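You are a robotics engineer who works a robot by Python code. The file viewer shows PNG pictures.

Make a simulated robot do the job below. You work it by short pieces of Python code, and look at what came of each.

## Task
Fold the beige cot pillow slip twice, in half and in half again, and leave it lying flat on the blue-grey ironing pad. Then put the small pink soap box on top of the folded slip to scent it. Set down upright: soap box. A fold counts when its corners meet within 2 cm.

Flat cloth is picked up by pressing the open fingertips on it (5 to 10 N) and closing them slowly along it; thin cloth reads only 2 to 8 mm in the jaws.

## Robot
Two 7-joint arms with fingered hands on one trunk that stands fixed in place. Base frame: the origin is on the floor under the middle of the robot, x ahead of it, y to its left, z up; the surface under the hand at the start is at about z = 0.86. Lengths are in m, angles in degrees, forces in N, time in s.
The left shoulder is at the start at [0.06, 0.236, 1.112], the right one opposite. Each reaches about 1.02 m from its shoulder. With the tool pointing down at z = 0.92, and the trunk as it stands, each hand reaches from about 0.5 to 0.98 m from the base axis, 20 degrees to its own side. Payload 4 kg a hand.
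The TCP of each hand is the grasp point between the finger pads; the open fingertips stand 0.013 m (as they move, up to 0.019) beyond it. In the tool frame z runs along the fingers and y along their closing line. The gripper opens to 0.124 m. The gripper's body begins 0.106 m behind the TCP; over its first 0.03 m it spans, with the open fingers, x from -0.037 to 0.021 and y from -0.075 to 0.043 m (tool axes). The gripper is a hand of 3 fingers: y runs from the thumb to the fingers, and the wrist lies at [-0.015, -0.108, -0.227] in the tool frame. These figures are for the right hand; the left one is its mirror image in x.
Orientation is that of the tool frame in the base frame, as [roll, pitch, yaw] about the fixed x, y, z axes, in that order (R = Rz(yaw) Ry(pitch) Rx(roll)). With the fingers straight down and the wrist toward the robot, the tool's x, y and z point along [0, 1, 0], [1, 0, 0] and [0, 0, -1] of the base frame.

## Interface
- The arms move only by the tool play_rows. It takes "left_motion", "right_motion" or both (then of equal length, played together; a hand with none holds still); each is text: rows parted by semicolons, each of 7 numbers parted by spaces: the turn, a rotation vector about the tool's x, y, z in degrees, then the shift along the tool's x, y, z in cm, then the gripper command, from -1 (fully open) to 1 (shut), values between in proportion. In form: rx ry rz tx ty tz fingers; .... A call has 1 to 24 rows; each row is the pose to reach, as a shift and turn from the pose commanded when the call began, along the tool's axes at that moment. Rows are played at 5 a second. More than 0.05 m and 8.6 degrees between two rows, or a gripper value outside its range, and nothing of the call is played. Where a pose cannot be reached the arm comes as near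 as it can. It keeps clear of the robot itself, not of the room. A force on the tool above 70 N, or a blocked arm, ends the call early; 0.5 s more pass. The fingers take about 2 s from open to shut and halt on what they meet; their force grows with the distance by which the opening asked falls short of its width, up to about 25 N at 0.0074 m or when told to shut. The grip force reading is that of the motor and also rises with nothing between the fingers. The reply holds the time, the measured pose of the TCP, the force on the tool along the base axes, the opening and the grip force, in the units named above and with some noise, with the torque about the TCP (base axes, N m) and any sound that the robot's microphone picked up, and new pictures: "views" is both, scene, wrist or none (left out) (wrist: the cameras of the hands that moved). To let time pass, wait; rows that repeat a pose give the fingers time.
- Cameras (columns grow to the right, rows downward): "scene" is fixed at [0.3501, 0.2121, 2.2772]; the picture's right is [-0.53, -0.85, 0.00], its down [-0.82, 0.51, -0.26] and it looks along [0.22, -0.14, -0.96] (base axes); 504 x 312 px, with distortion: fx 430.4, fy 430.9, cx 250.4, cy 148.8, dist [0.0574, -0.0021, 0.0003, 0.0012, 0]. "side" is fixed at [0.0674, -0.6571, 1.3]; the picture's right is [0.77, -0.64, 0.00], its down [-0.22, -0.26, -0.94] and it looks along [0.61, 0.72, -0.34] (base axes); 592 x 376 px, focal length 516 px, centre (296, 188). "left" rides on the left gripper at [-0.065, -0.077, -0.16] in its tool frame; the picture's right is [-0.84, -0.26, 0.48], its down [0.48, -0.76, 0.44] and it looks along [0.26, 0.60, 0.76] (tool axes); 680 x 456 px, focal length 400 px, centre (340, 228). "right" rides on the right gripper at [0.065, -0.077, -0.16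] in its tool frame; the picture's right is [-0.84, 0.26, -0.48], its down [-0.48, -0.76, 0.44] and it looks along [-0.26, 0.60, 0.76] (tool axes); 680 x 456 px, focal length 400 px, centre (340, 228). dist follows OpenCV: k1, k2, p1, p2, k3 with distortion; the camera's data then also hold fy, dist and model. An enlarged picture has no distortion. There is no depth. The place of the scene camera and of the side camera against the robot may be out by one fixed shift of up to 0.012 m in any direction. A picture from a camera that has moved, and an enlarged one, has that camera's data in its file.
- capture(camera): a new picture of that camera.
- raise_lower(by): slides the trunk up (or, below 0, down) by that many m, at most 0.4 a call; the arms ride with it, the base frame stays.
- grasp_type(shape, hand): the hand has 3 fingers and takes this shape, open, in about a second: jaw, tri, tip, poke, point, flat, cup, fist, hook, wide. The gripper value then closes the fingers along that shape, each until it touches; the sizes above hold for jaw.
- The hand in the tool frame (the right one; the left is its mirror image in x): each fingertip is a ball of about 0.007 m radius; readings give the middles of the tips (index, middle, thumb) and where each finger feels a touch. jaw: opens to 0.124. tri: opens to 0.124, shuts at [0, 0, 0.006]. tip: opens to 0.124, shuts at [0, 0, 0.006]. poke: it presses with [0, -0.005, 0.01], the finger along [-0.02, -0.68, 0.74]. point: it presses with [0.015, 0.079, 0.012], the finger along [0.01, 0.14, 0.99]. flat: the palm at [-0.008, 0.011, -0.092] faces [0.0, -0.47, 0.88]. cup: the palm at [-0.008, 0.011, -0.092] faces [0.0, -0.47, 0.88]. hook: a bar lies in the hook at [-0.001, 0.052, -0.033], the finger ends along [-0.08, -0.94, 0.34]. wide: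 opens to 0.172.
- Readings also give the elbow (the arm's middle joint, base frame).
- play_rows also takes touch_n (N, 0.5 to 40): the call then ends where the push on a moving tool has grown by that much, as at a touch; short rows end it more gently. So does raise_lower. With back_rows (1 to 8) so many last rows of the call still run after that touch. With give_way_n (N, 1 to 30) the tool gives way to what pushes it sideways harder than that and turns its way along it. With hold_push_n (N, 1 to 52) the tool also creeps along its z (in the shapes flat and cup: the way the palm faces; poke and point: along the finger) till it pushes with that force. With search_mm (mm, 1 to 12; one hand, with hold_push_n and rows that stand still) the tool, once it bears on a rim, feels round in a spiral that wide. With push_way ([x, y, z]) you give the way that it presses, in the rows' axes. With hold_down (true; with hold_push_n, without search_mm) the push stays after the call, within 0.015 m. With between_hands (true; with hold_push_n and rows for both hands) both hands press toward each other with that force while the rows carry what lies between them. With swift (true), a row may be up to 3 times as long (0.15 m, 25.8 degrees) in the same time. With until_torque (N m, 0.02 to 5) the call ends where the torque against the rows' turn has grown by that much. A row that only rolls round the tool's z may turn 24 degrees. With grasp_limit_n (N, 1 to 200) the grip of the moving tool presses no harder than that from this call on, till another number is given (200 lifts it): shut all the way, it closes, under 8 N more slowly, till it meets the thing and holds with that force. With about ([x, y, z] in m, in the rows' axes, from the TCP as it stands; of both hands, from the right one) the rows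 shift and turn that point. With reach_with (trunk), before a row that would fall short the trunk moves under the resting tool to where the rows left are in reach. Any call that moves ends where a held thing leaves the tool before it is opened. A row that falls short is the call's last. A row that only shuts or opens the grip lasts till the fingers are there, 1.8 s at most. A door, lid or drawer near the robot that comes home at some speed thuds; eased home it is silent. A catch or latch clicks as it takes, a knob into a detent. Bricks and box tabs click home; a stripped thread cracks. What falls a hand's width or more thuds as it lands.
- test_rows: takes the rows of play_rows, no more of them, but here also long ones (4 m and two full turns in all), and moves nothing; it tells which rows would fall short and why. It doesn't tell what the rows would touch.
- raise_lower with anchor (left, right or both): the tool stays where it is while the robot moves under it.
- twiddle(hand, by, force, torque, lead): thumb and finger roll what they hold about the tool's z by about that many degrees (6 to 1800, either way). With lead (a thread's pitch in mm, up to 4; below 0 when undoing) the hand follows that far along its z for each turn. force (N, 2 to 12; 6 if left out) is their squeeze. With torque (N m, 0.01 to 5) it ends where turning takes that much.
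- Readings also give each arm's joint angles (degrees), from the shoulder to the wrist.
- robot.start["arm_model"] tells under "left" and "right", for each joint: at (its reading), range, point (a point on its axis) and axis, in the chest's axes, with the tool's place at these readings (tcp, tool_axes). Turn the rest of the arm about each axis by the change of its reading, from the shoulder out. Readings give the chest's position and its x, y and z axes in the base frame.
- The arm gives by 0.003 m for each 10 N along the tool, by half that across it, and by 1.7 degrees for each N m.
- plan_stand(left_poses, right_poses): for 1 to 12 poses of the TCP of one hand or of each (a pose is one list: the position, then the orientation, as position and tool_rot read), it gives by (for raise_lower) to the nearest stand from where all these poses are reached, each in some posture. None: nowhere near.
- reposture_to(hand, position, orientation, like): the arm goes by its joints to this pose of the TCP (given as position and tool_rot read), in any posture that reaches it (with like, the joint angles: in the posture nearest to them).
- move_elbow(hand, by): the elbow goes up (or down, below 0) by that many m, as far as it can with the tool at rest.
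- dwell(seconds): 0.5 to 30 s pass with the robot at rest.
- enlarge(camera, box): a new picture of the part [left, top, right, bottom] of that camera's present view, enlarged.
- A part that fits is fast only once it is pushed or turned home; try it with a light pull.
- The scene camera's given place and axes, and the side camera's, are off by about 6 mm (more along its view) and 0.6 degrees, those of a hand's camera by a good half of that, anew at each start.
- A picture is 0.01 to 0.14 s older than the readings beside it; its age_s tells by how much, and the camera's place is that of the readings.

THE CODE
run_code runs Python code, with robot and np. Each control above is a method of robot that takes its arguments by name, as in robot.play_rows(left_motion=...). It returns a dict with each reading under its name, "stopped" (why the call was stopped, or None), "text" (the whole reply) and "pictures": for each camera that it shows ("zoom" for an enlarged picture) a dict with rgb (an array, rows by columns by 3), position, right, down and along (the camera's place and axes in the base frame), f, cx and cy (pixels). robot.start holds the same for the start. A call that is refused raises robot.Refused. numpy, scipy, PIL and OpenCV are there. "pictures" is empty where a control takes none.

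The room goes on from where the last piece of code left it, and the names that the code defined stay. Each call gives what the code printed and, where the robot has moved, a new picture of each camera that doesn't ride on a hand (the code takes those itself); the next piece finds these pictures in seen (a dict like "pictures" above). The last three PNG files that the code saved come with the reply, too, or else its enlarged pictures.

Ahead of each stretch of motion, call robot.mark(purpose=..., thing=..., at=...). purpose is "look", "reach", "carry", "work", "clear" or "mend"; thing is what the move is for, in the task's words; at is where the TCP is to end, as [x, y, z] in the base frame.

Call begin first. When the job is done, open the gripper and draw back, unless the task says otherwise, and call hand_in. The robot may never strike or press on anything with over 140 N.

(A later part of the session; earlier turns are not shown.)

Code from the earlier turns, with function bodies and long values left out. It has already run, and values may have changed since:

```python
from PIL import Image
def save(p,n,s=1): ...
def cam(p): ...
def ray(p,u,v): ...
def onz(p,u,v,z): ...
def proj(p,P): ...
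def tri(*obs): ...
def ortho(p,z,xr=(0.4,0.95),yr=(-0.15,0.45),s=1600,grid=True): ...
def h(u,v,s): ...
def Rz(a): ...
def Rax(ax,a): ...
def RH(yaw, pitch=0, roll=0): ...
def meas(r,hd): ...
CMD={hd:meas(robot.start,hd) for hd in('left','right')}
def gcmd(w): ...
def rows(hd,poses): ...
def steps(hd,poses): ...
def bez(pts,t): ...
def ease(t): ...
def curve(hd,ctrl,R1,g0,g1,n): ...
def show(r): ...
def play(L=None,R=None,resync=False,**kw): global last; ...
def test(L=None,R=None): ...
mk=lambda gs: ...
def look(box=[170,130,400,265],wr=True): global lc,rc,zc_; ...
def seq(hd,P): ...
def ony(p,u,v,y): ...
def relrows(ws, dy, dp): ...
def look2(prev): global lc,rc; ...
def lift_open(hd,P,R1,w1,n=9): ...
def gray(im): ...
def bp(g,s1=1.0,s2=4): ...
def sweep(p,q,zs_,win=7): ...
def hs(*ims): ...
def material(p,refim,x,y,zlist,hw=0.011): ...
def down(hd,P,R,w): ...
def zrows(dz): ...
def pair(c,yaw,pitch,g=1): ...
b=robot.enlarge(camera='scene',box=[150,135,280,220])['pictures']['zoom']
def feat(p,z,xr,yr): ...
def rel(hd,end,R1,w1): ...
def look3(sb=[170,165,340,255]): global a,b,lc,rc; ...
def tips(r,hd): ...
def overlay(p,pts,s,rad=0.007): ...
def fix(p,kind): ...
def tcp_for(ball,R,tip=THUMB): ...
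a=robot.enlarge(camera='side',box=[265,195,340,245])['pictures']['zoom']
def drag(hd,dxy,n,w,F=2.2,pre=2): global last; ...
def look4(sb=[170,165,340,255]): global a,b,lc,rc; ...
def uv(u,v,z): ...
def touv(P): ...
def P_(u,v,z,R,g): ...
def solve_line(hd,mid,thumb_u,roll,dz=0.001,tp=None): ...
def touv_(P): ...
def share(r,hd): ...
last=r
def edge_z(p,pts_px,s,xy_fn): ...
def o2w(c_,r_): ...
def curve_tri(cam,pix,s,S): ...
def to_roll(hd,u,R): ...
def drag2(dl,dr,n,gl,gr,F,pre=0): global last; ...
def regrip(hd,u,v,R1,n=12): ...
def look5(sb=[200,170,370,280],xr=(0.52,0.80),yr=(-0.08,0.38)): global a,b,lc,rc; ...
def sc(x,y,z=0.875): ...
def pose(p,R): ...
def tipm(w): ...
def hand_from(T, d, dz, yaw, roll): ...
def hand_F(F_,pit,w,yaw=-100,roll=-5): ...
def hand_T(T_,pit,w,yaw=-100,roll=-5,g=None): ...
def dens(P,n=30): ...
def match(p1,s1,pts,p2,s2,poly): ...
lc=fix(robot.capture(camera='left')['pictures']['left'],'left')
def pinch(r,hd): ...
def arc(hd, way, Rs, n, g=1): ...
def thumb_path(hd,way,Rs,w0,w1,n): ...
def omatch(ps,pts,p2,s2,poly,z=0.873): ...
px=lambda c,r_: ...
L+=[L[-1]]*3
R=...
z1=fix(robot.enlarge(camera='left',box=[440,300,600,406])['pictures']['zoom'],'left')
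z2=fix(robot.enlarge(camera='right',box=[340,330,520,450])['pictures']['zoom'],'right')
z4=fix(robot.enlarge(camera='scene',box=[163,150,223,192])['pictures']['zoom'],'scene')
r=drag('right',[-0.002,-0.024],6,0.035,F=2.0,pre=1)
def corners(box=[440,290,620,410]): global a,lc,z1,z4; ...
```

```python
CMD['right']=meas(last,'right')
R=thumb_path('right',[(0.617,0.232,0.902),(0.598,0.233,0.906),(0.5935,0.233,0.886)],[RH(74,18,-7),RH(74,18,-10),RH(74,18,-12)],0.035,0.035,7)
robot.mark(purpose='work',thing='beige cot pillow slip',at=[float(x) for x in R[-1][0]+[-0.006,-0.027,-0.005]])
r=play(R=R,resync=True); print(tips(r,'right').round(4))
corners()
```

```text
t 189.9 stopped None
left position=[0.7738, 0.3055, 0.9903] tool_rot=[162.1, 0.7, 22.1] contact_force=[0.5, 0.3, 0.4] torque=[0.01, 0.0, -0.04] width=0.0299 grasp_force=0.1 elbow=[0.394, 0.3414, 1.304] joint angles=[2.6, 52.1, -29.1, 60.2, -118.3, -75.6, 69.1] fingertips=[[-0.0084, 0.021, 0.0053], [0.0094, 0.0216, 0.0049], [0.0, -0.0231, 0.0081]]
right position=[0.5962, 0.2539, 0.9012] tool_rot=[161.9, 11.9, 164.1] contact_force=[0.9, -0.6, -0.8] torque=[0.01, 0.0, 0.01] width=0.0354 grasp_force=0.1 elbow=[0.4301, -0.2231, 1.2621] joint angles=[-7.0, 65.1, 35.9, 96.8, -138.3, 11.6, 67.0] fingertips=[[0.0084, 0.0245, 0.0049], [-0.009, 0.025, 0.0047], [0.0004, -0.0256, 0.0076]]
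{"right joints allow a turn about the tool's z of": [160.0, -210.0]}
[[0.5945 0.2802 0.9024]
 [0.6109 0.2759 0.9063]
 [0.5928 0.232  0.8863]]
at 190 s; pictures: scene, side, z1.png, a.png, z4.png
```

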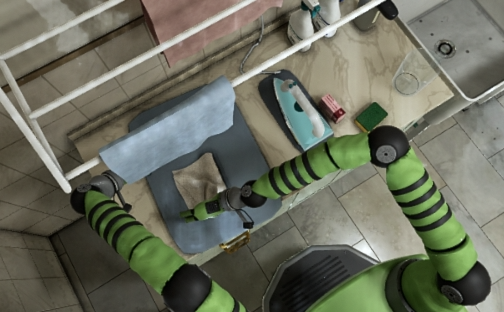

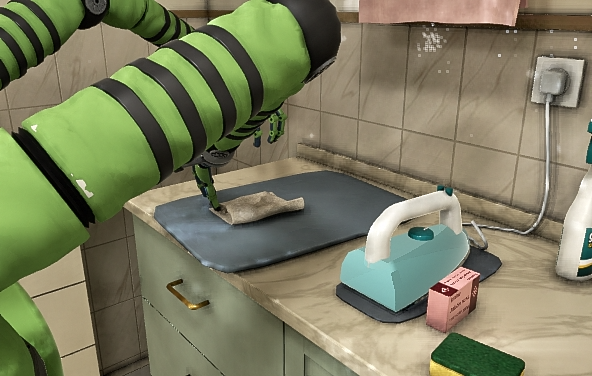

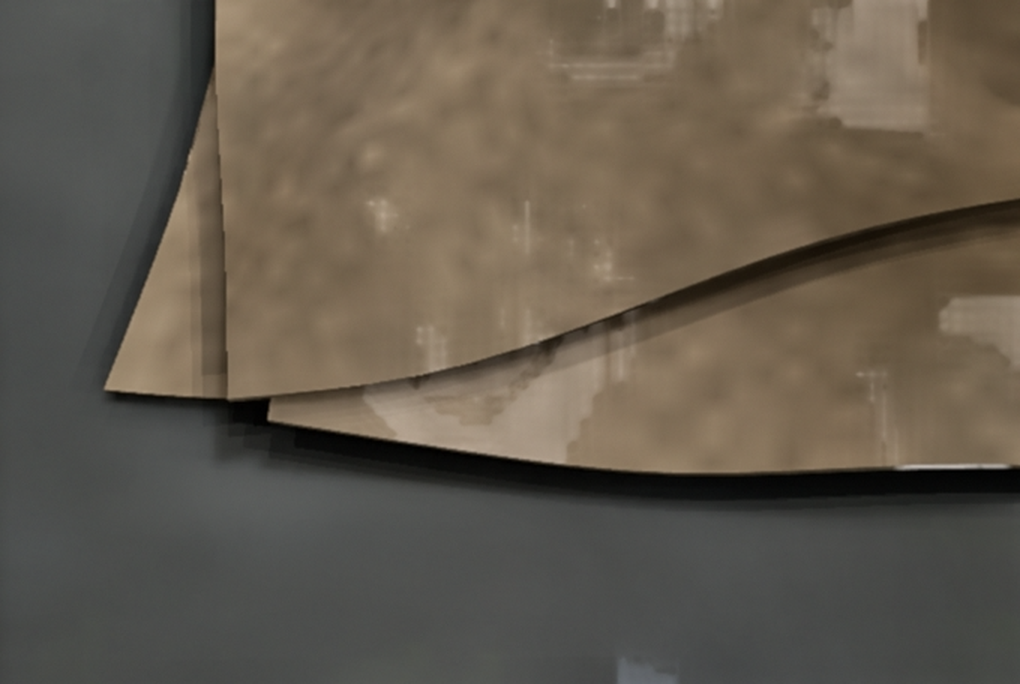

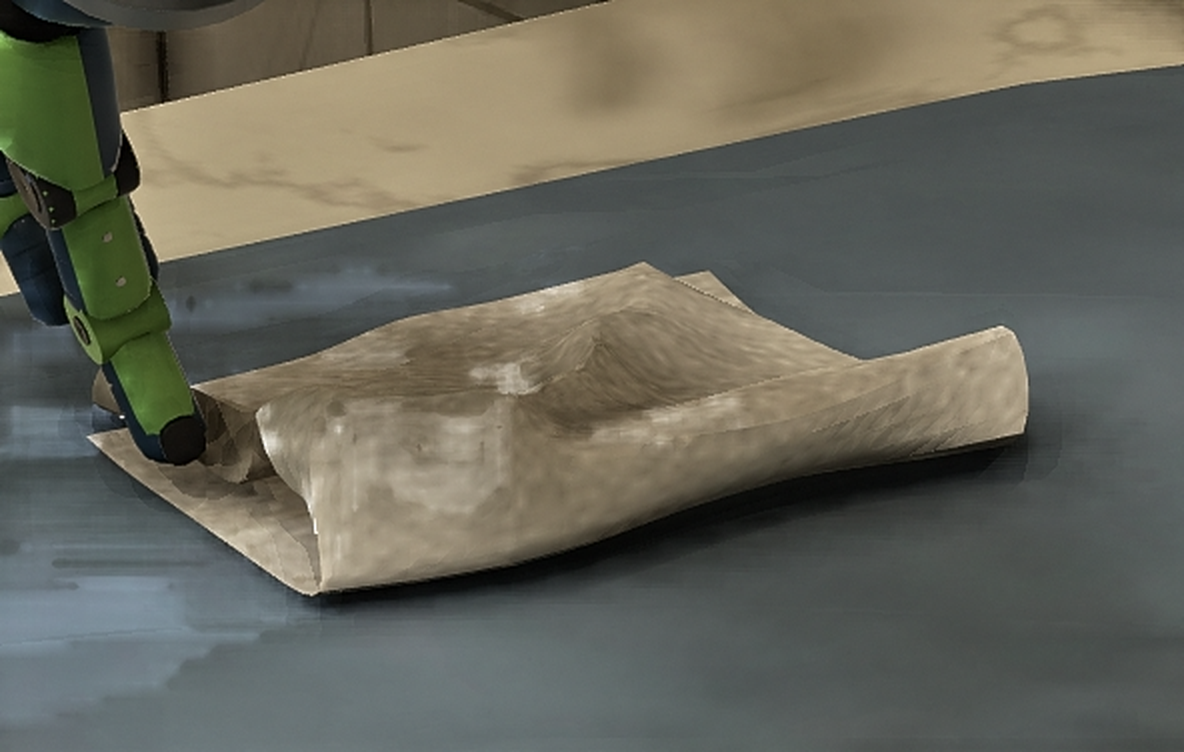

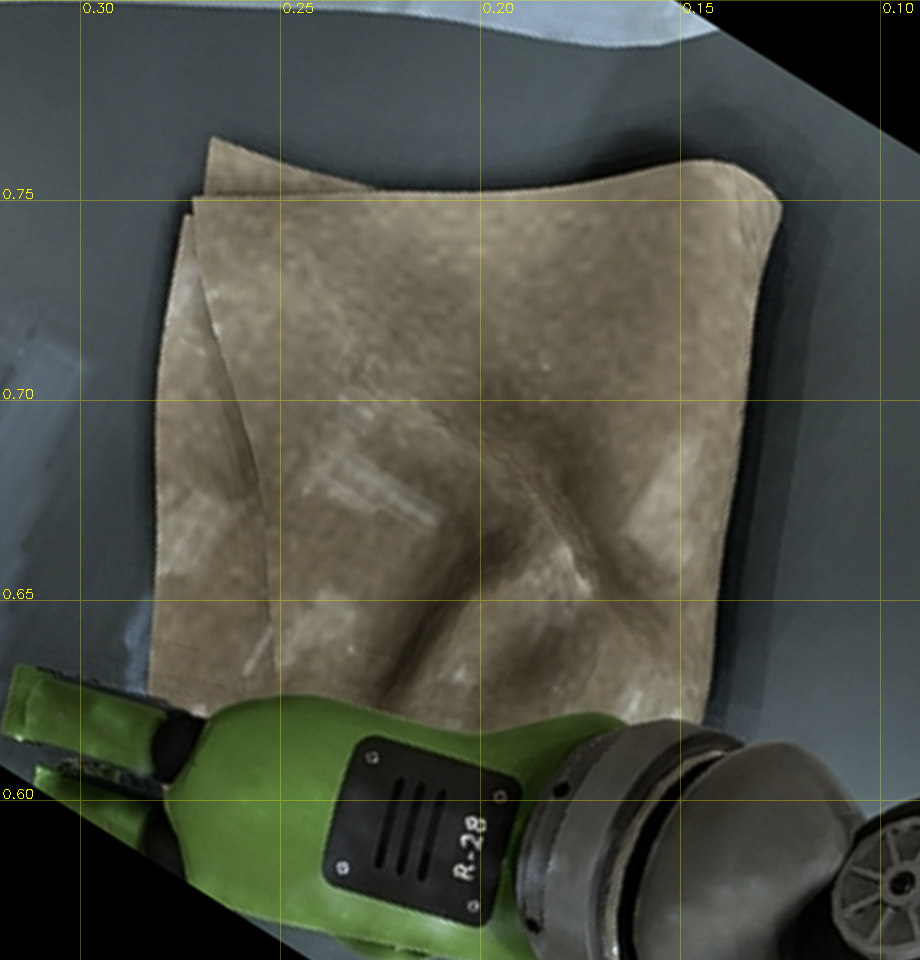

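```python
r=drag('right',[-0.006,-0.027],7,0.035,F=1.8,pre=6)
corners()
```

```text
t 192.9 stopped None
left position=[0.7738, 0.3053, 0.9903] tool_rot=[162.2, 0.7, 21.9] contact_force=[-0.6, -0.6, 0.8] torque=[0.0, 0.01, -0.01] width=0.0299 grasp_force=0.0 elbow=[0.394, 0.3414, 1.304] joint angles=[2.6, 52.1, -29.1, 60.1, -118.3, -75.6, 69.2] fingertips=[[-0.0084, 0.021, 0.0053], [0.0094, 0.0216, 0.0049], [0.0, -0.0231, 0.0081]]
right position=[0.5909, 0.2282, 0.8954] tool_rot=[161.9, 11.9, 164.2] contact_force=[0.5, 1.4, 2.4] torque=[-0.02, 0.01, 0.01] width=0.0355 grasp_force=0.0 elbow=[0.4299, -0.2476, 1.258] joint angles=[-2.0, 64.7, 38.7, 100.9, -140.6, 13.3, 66.0] fingertips=[[0.0084, 0.0245, 0.0049], [-0.009, 0.025, 0.0047], [-0.001, -0.0264, 0.0084]]
{"right joints allow a turn about the tool's z of": [160.0, -220.0]}
[[0.5892 0.2545 0.8966]
 [0.6056 0.2503 0.9005]
 [0.5889 0.2054 0.8798]]
at 193 s; pictures: scene, side, z1.png, a.png, z4.png
```

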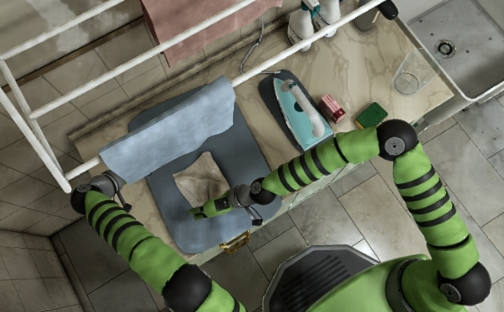

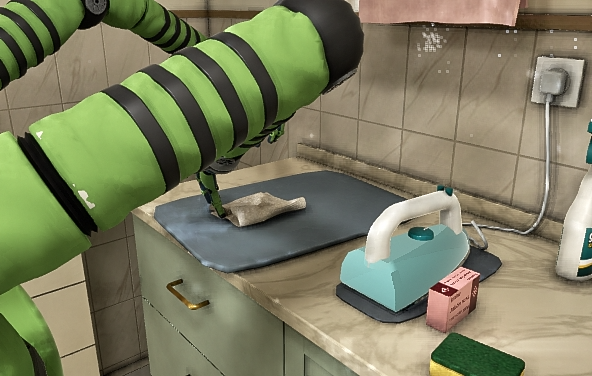

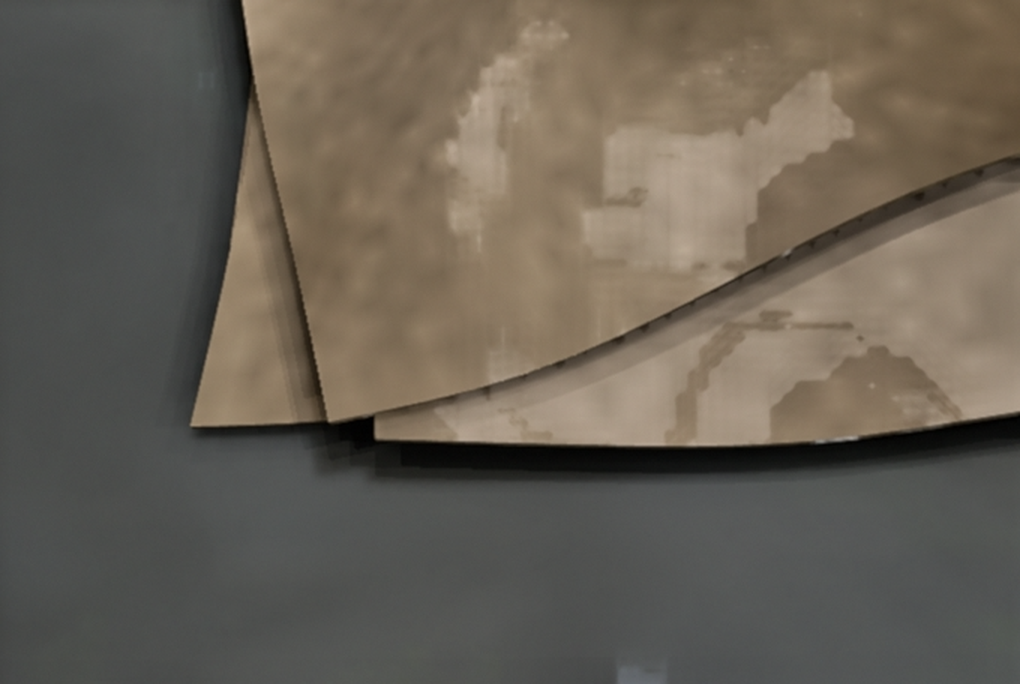

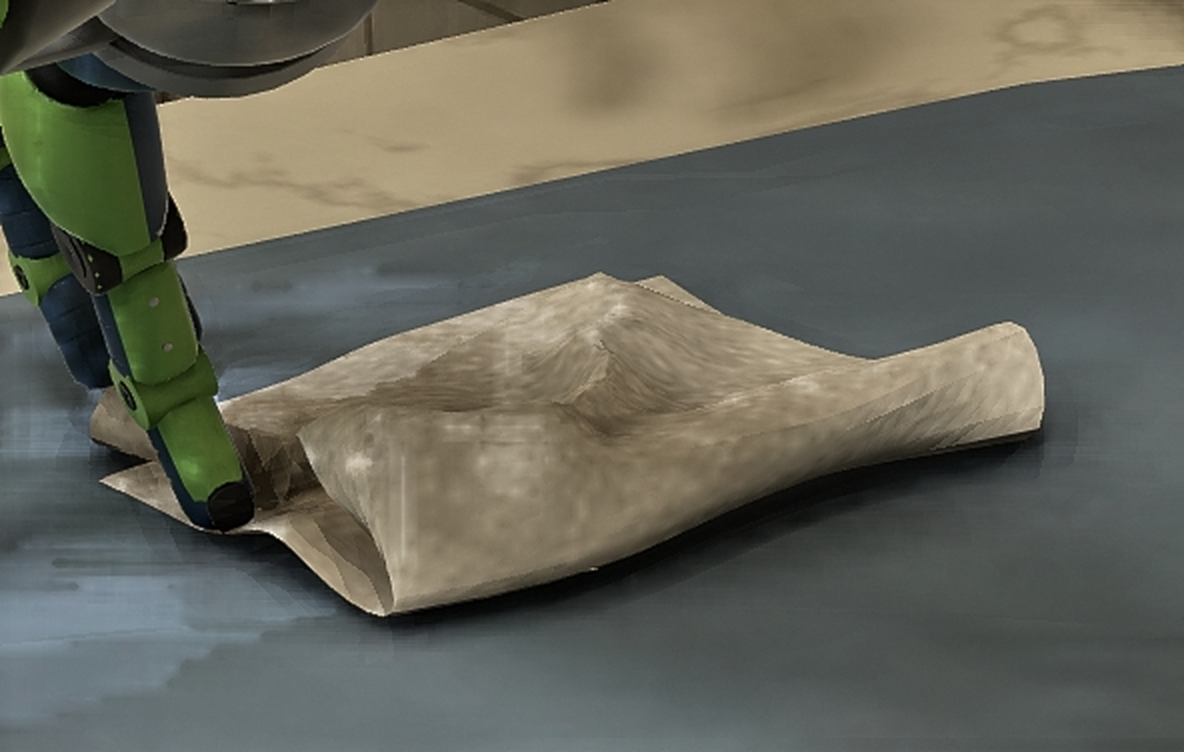

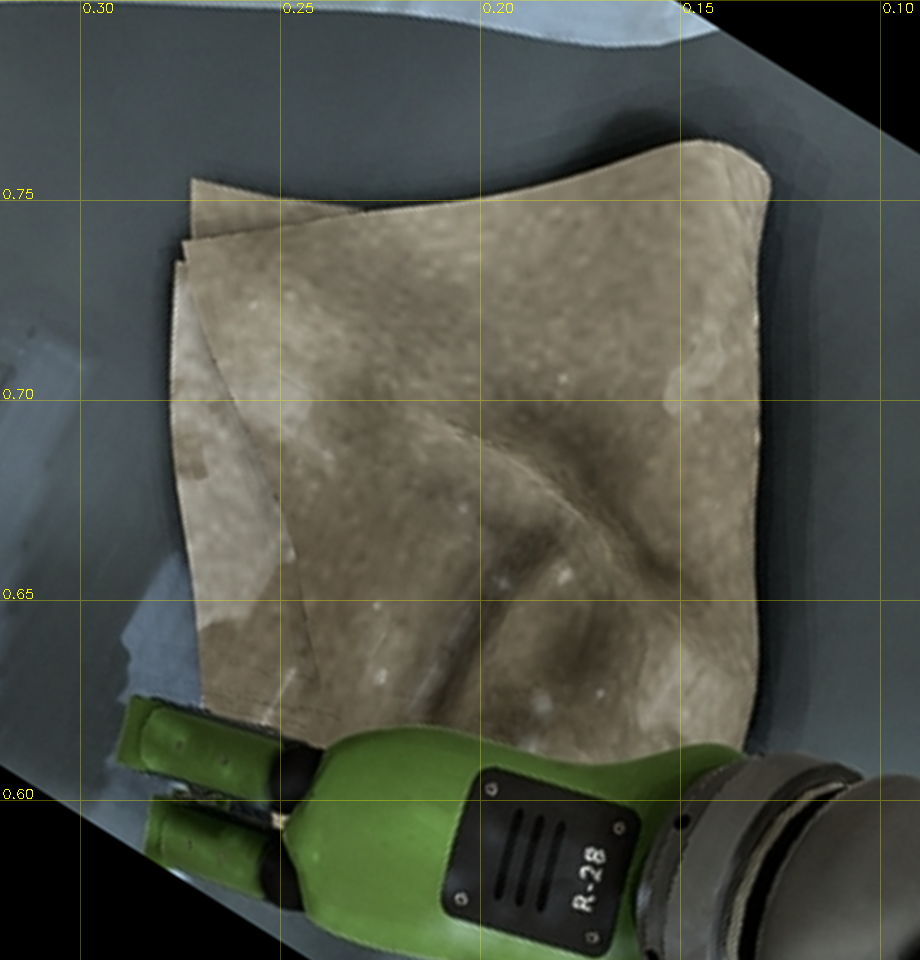

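```python
z1=fix(robot.enlarge(camera='left',box=[455,300,545,375])['pictures']['zoom'],'left'); 
im=np.asarray(z1['rgb']).astype(float); im=np.clip((im-30)*1.9,0,255); Image.fromarray(im.astype(np.uint8)).resize((1360,912),Image.LANCZOS).save('z1.png')
z4=fix(robot.enlarge(camera='scene',box=[168,160,204,184])['pictures']['zoom'],'scene'); Image.fromarray(np.clip((ortho(z4,0.874,(0.71,0.78),(0.19,0.29),10000,grid=False).astype(float)-30)*1.7,0,255).astype(np.uint8)).save('z4.png')
z2=fix(robot.enlarge(camera='right',box=[400,300,600,440])['pictures']['zoom'],'right'); save(z2,'z2.png',1.5)
```

```text
at 193 s; pictures: z1.png, z4.png, z2.png
```

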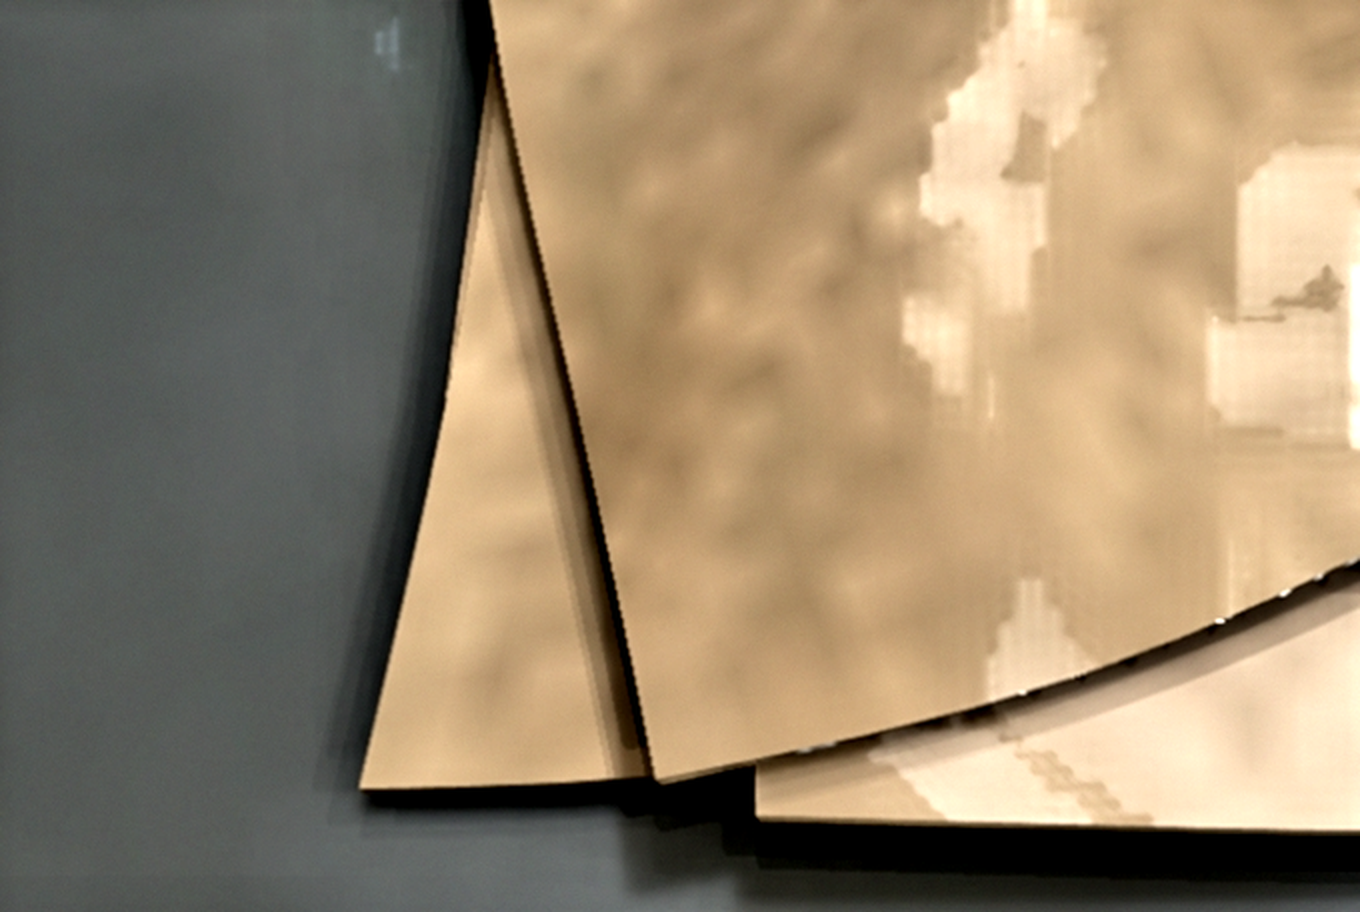

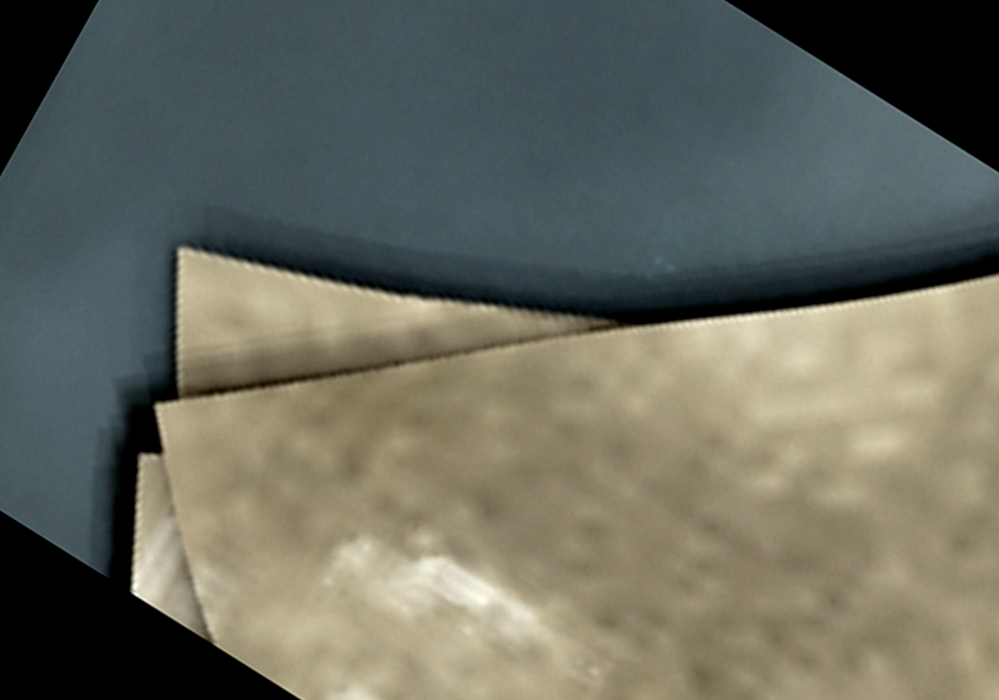

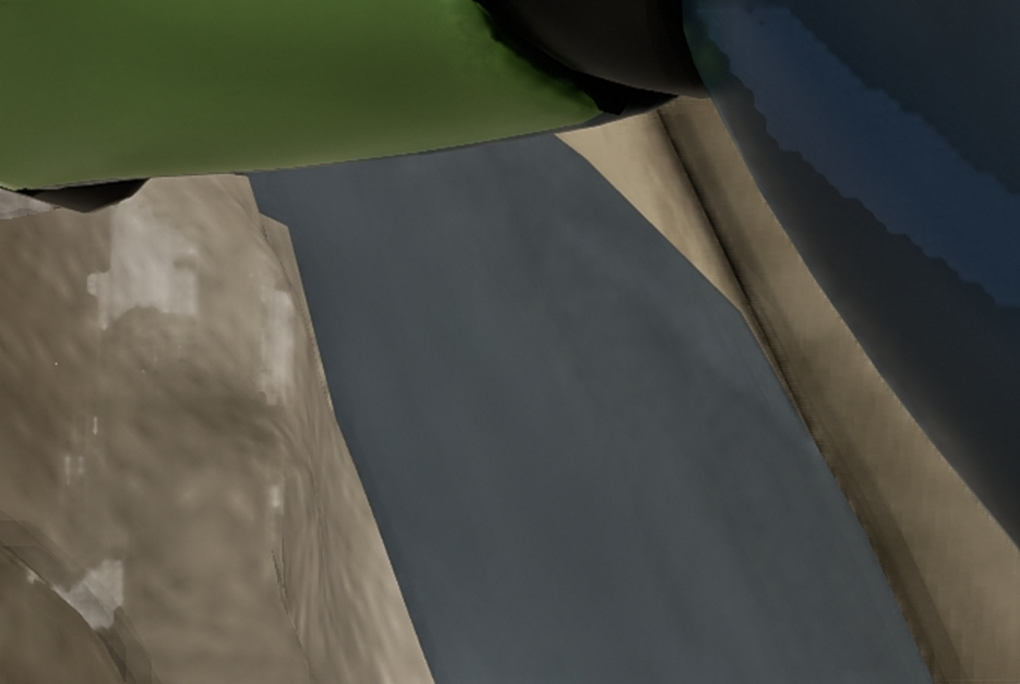

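```python
print('TL',onz(z1,*h(360,789,2),0.8725),'kink',onz(z1,*h(445,400,2),0.8725),'BR',onz(z1,*h(657,781,2),0.879),'TR',onz(z1,*h(757,818,2),0.877))
CMD['left']=meas(last,'left')
RLp=RH(-76,18,-4)
L=thumb_path('left',[(0.756,0.285,0.925),(0.7495,0.2675,0.8875)],[RH(-73,18,-3),RLp],0.03,0.03,8)
test(L)
robot.mark(purpose='work',thing='beige cot pillow slip',at=[float(x) for x in L[-1][0]+[0.001,-0.016,-0.007]])
r=play(L,resync=True); print(tips(r,'left').round(4))
corners([300,320,500,456])
```

```text
TL [0.75348714 0.27039142 0.8725    ] kink [0.74877574 0.24757512 0.8725    ] BR [0.73620388 0.27385765 0.879     ] TR [0.73197944 0.2750165  0.877     ]
L steps [0.018 1.67 ]
every row is in reach
left fingertips at the last pose, as now bent (base frame): [[0.751, 0.226, 0.906], [0.767, 0.229, 0.905], [0.747, 0.267, 0.889]]
t 195.1 stopped None
left position=[0.7528, 0.2489, 0.9028] tool_rot=[162.2, 4.3, 14.2] contact_force=[-0.5, 1.1, 0.2] torque=[0.0, -0.01, 0.01] width=0.0299 grasp_force=0.1 elbow=[0.4174, 0.3259, 1.2624] joint angles=[2.1, 59.4, -27.0, 61.9, -118.5, -75.8, 63.1] fingertips=[[-0.0084, 0.021, 0.0053], [0.0094, 0.0216, 0.0049], [0.0, -0.0231, 0.0081]]
right position=[0.5905, 0.2269, 0.895] tool_rot=[162.1, 12.1, 164.2] contact_force=[1.5, -0.5, 2.1] torque=[-0.09, -0.04, 0.02] width=0.0349 grasp_force=0.1 elbow=[0.4329, -0.2483, 1.2568] joint angles=[-2.0, 64.7, 38.7, 101.1, -140.5, 13.3, 66.0] fingertips=[[0.0084, 0.0245, 0.0049], [-0.009, 0.025, 0.0047], [0.0002, -0.0249, 0.0083]]
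{"left joints allow a turn about the tool's z of": [40.0, -110.0]}
[[0.7501 0.2259 0.9048]
 [0.7674 0.2298 0.904 ]
 [0.7469 0.2675 0.8881]]
at 195 s; pictures: scene, side, z1.png, a.png, z4.png
```

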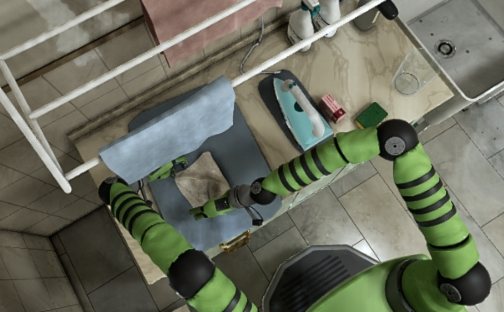

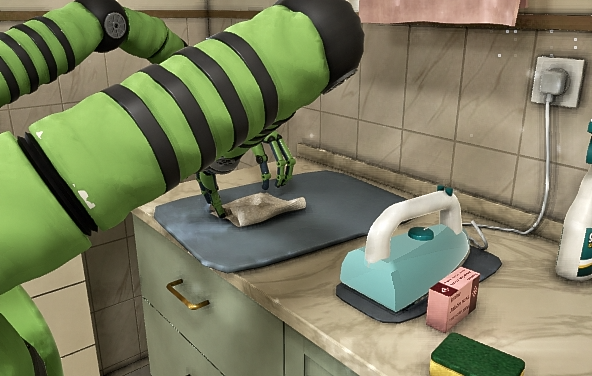

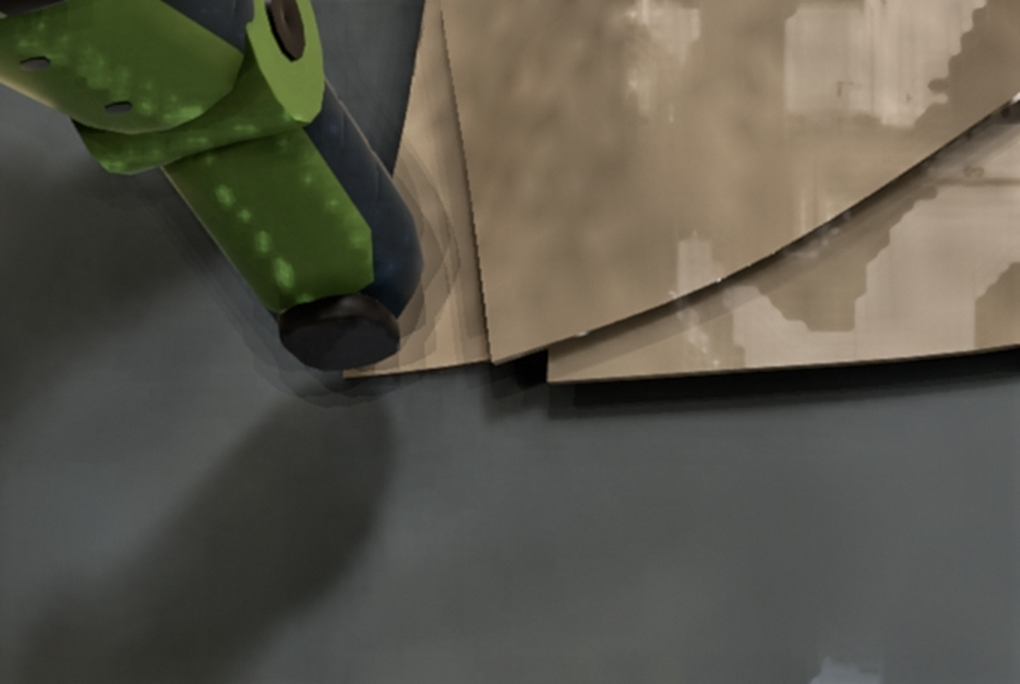

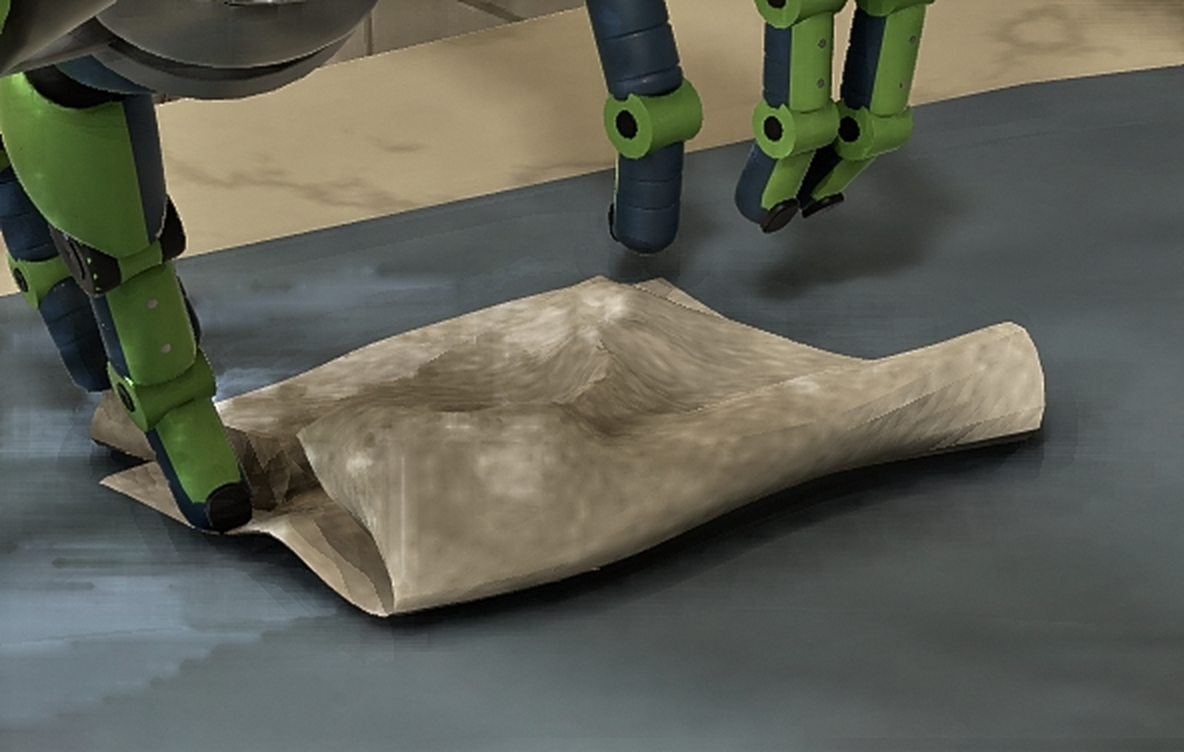

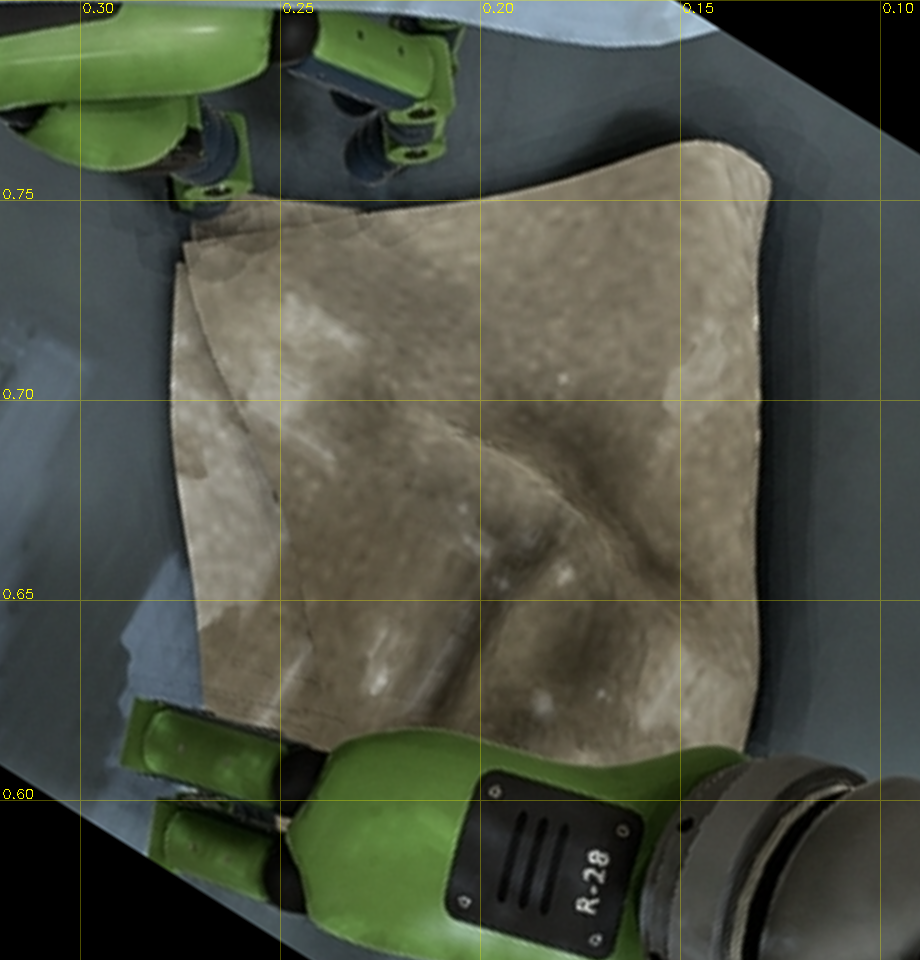

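```python
print('TL',onz(z1,*h(343,376,1.5),0.8725))
p0,R0=CMD['left']
r=play([(p0+[0.0005,0,-0.003],R0,gcmd(0.03)),(p0+[0.001,0,-0.006],R0,gcmd(0.03))],resync=True)
r=drag('left',[0.002,-0.016],6,0.03,F=2.2,pre=4)
corners([300,250,600,456])
```

```text
TL [0.75390316 0.26950919 0.8725    ]
t 195.9 stopped None
left position=[0.7544, 0.2488, 0.8981] tool_rot=[162.1, 4.3, 14.1] contact_force=[0.1, 0.6, 0.4] torque=[0.01, -0.02, 0.0] width=0.0299 grasp_force=0.0 elbow=[0.422, 0.3215, 1.2566] joint angles=[2.4, 60.1, -26.9, 61.3, -118.4, -75.9, 63.0] fingertips=[[-0.0084, 0.021, 0.0053], [0.0094, 0.0216, 0.0049], [0.0, -0.0231, 0.0081]]
right position=[0.5905, 0.227, 0.8951] tool_rot=[162.1, 12.1, 164.2] contact_force=[0.9, 0.6, 1.7] torque=[-0.05, -0.02, 0.03] width=0.0354 grasp_force=0.1 elbow=[0.4329, -0.2483, 1.2568] joint angles=[-2.0, 64.7, 38.7, 101.1, -140.6, 13.3, 66.0] fingertips=[[0.0084, 0.0245, 0.0049], [-0.009, 0.025, 0.0047], [-0.0001, -0.0265, 0.0082]]
{"left joints allow a turn about the tool's z of": [40.0, -110.0]}
t 198.5 stopped None
left position=[0.7559, 0.2335, 0.8954] tool_rot=[162.2, 4.2, 14.2] contact_force=[0.5, 1.8, 2.0] torque=[0.07, 0.02, -0.01] width=0.0299 grasp_force=0.1 elbow=[0.4244, 0.3179, 1.2588] joint angles=[1.2, 60.5, -26.7, 62.0, -117.9, -74.5, 63.1] fingertips=[[-0.0084, 0.021, 0.0053], [0.0094, 0.0216, 0.0049], [0.0, -0.0231, 0.0081]]
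right position=[0.5903, 0.2272, 0.8945] tool_rot=[161.9, 12.0, 164.0] contact_force=[0.2, -0.1, 0.2] torque=[0.01, 0.03, 0.01] width=0.0263 grasp_force=0.1 elbow=[0.4315, -0.2507, 1.2558] joint angles=[-1.9, 64.8, 38.8, 101.0, -140.7, 13.4, 66.0] fingertips=[[0.0066, 0.0188, 0.0051], [-0.0092, 0.0203, 0.0034], [-0.0004, -0.0195, 0.0081]]
{"left joints allow a turn about the tool's z of": [40.0, -110.0]}
[[0.7532 0.2105 0.8974]
 [0.7705 0.2144 0.8966]
 [0.7501 0.2522 0.8807]]
at 199 s; pictures: scene, side, z1.png, a.png, z4.png
```

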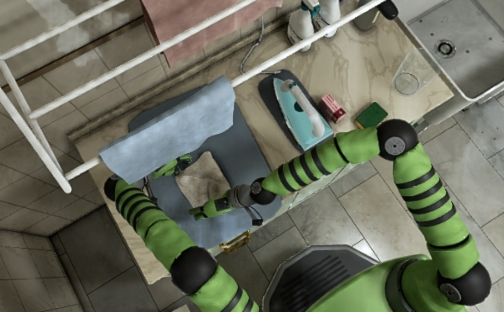

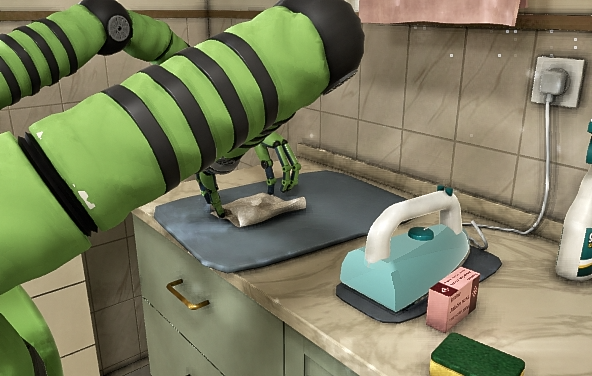

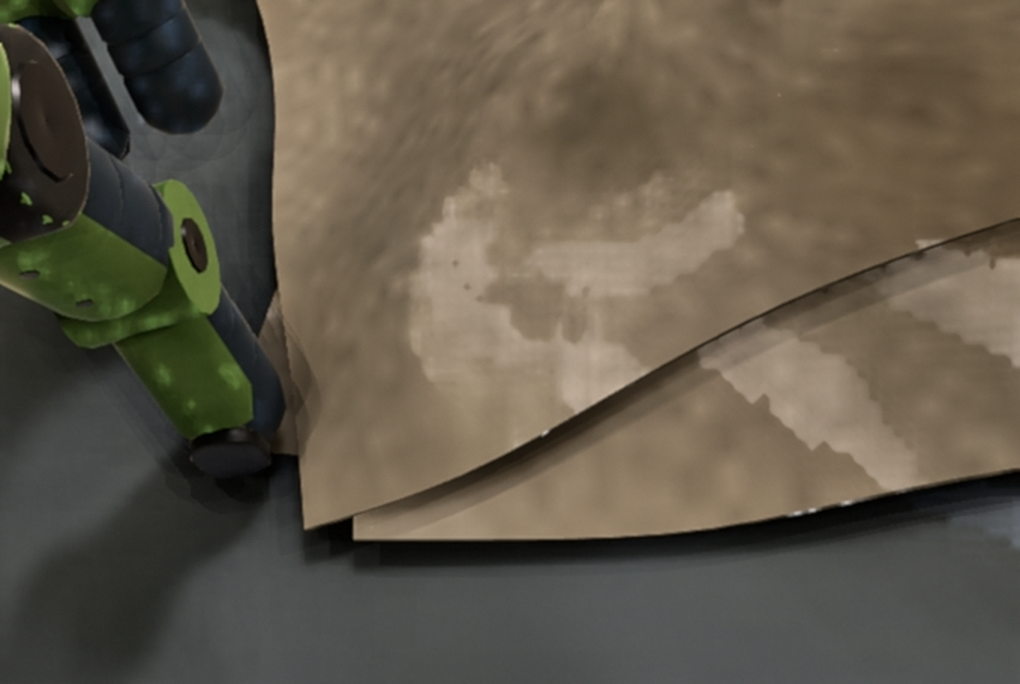

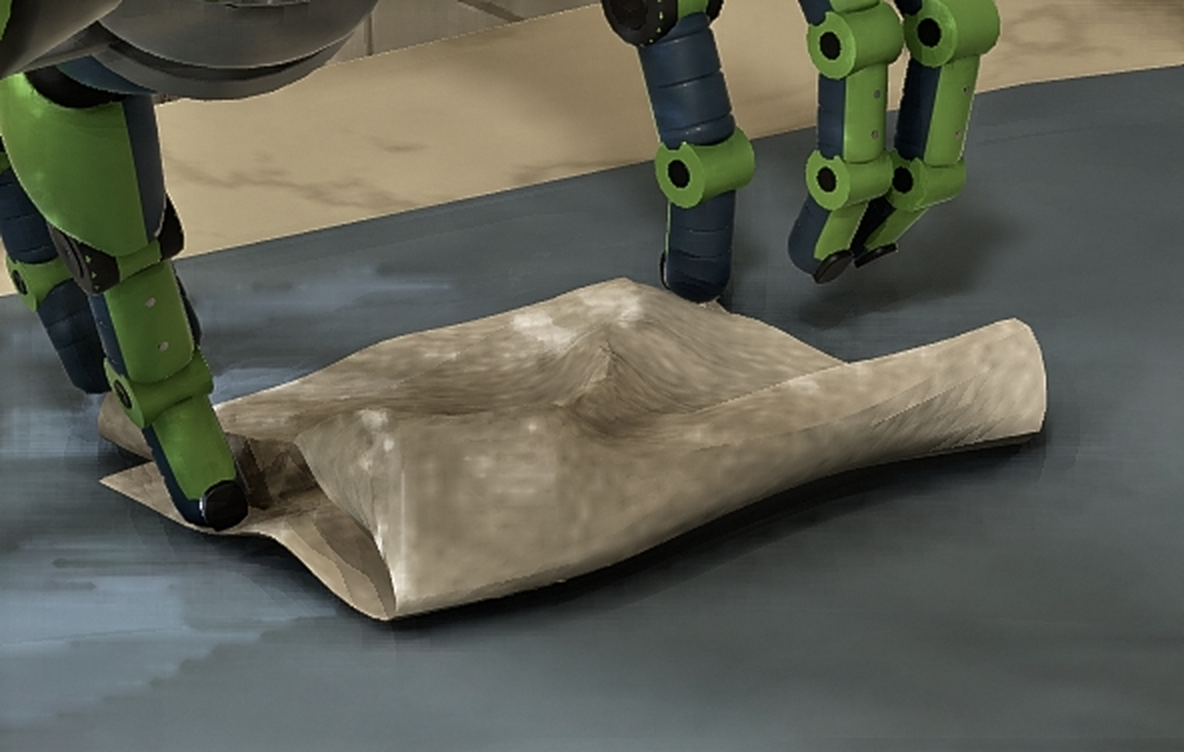

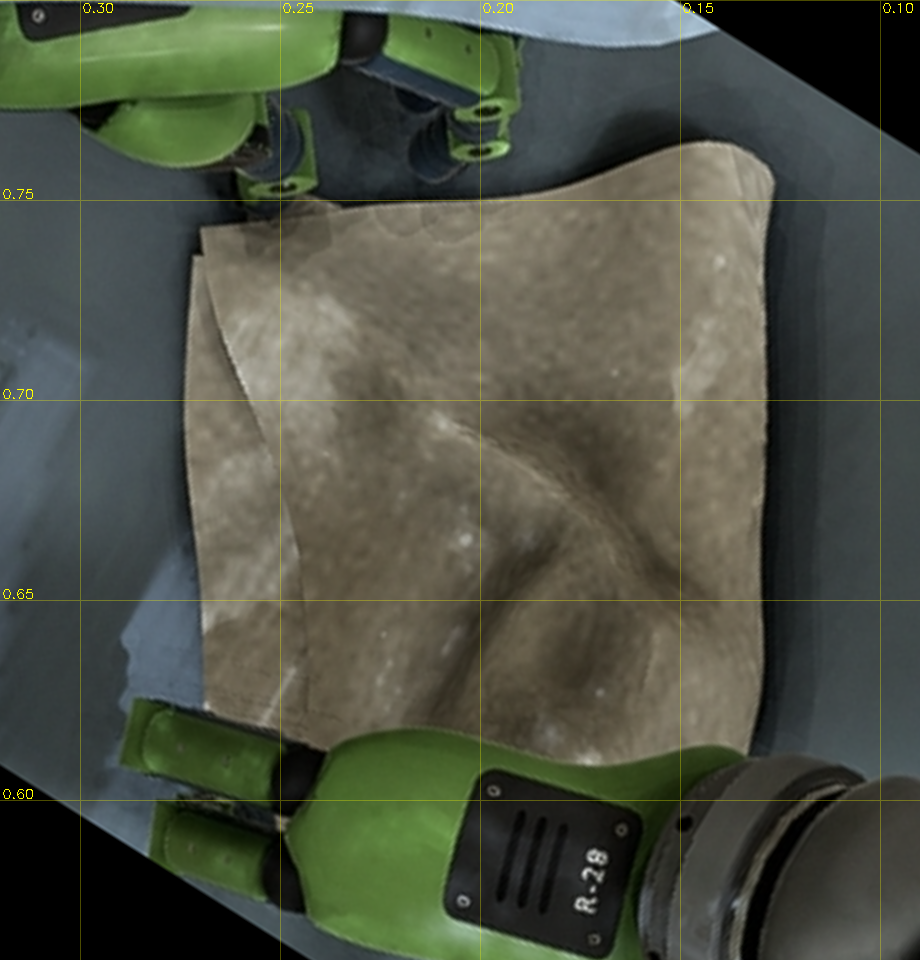

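```python
CMD['right']=meas(last,'right')
R=thumb_path('right',[(0.587,0.203,0.905),(0.606,0.192,0.920),(0.620,0.178,0.910),(0.616,0.158,0.896),(0.611,0.140,0.886)],[RH(74,19,-11),RH(74,20,-10),RH(74,22,-8),RH(74,22,-8),RH(74,22,-8)],0.027,0.04,13)
test(R=R)
robot.mark(purpose='work',thing='beige cot pillow slip',at=[float(x) for x in R[-1][0]])
r=play(R=R,resync=True); print(tips(r,'right').round(4))
corners([300,250,600,456])
```

```text
R steps [0.013 1.358]
every row is in reach
right fingertips at the last pose, as now bent (base frame): [[0.614, 0.189, 0.906], [0.63, 0.186, 0.909], [0.612, 0.145, 0.887]]
t 202.8 stopped None
left position=[0.7548, 0.2325, 0.8947] tool_rot=[162.2, 4.2, 14.1] contact_force=[0.2, 0.9, 2.6] torque=[0.06, 0.02, -0.03] width=0.0302 grasp_force=0.0 elbow=[0.4244, 0.3179, 1.2588] joint angles=[1.2, 60.5, -26.7, 62.0, -117.9, -74.5, 63.1] fingertips=[[-0.0084, 0.021, 0.0053], [0.0094, 0.0216, 0.0049], [0.0, -0.0231, 0.0081]]
right position=[0.6147, 0.1652, 0.905] tool_rot=[158.3, 8.0, 164.0] contact_force=[-0.2, 0.4, 0.5] torque=[-0.02, 0.0, -0.02] width=0.0383 grasp_force=0.0 elbow=[0.4244, -0.3184, 1.2461] joint angles=[8.9, 62.7, 41.8, 102.5, -138.3, 4.6, 60.3] fingertips=[[0.0083, 0.0269, 0.0047], [-0.0088, 0.0276, 0.0051], [0.0003, -0.0271, 0.0082]]
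{"right joints allow a turn about the tool's z of": [160.0, -290.0]}
[[0.6134 0.1934 0.9094]
 [0.6299 0.1895 0.9116]
 [0.6107 0.1433 0.8875]]
at 203 s; pictures: scene, side, z1.png, a.png, z4.png
```

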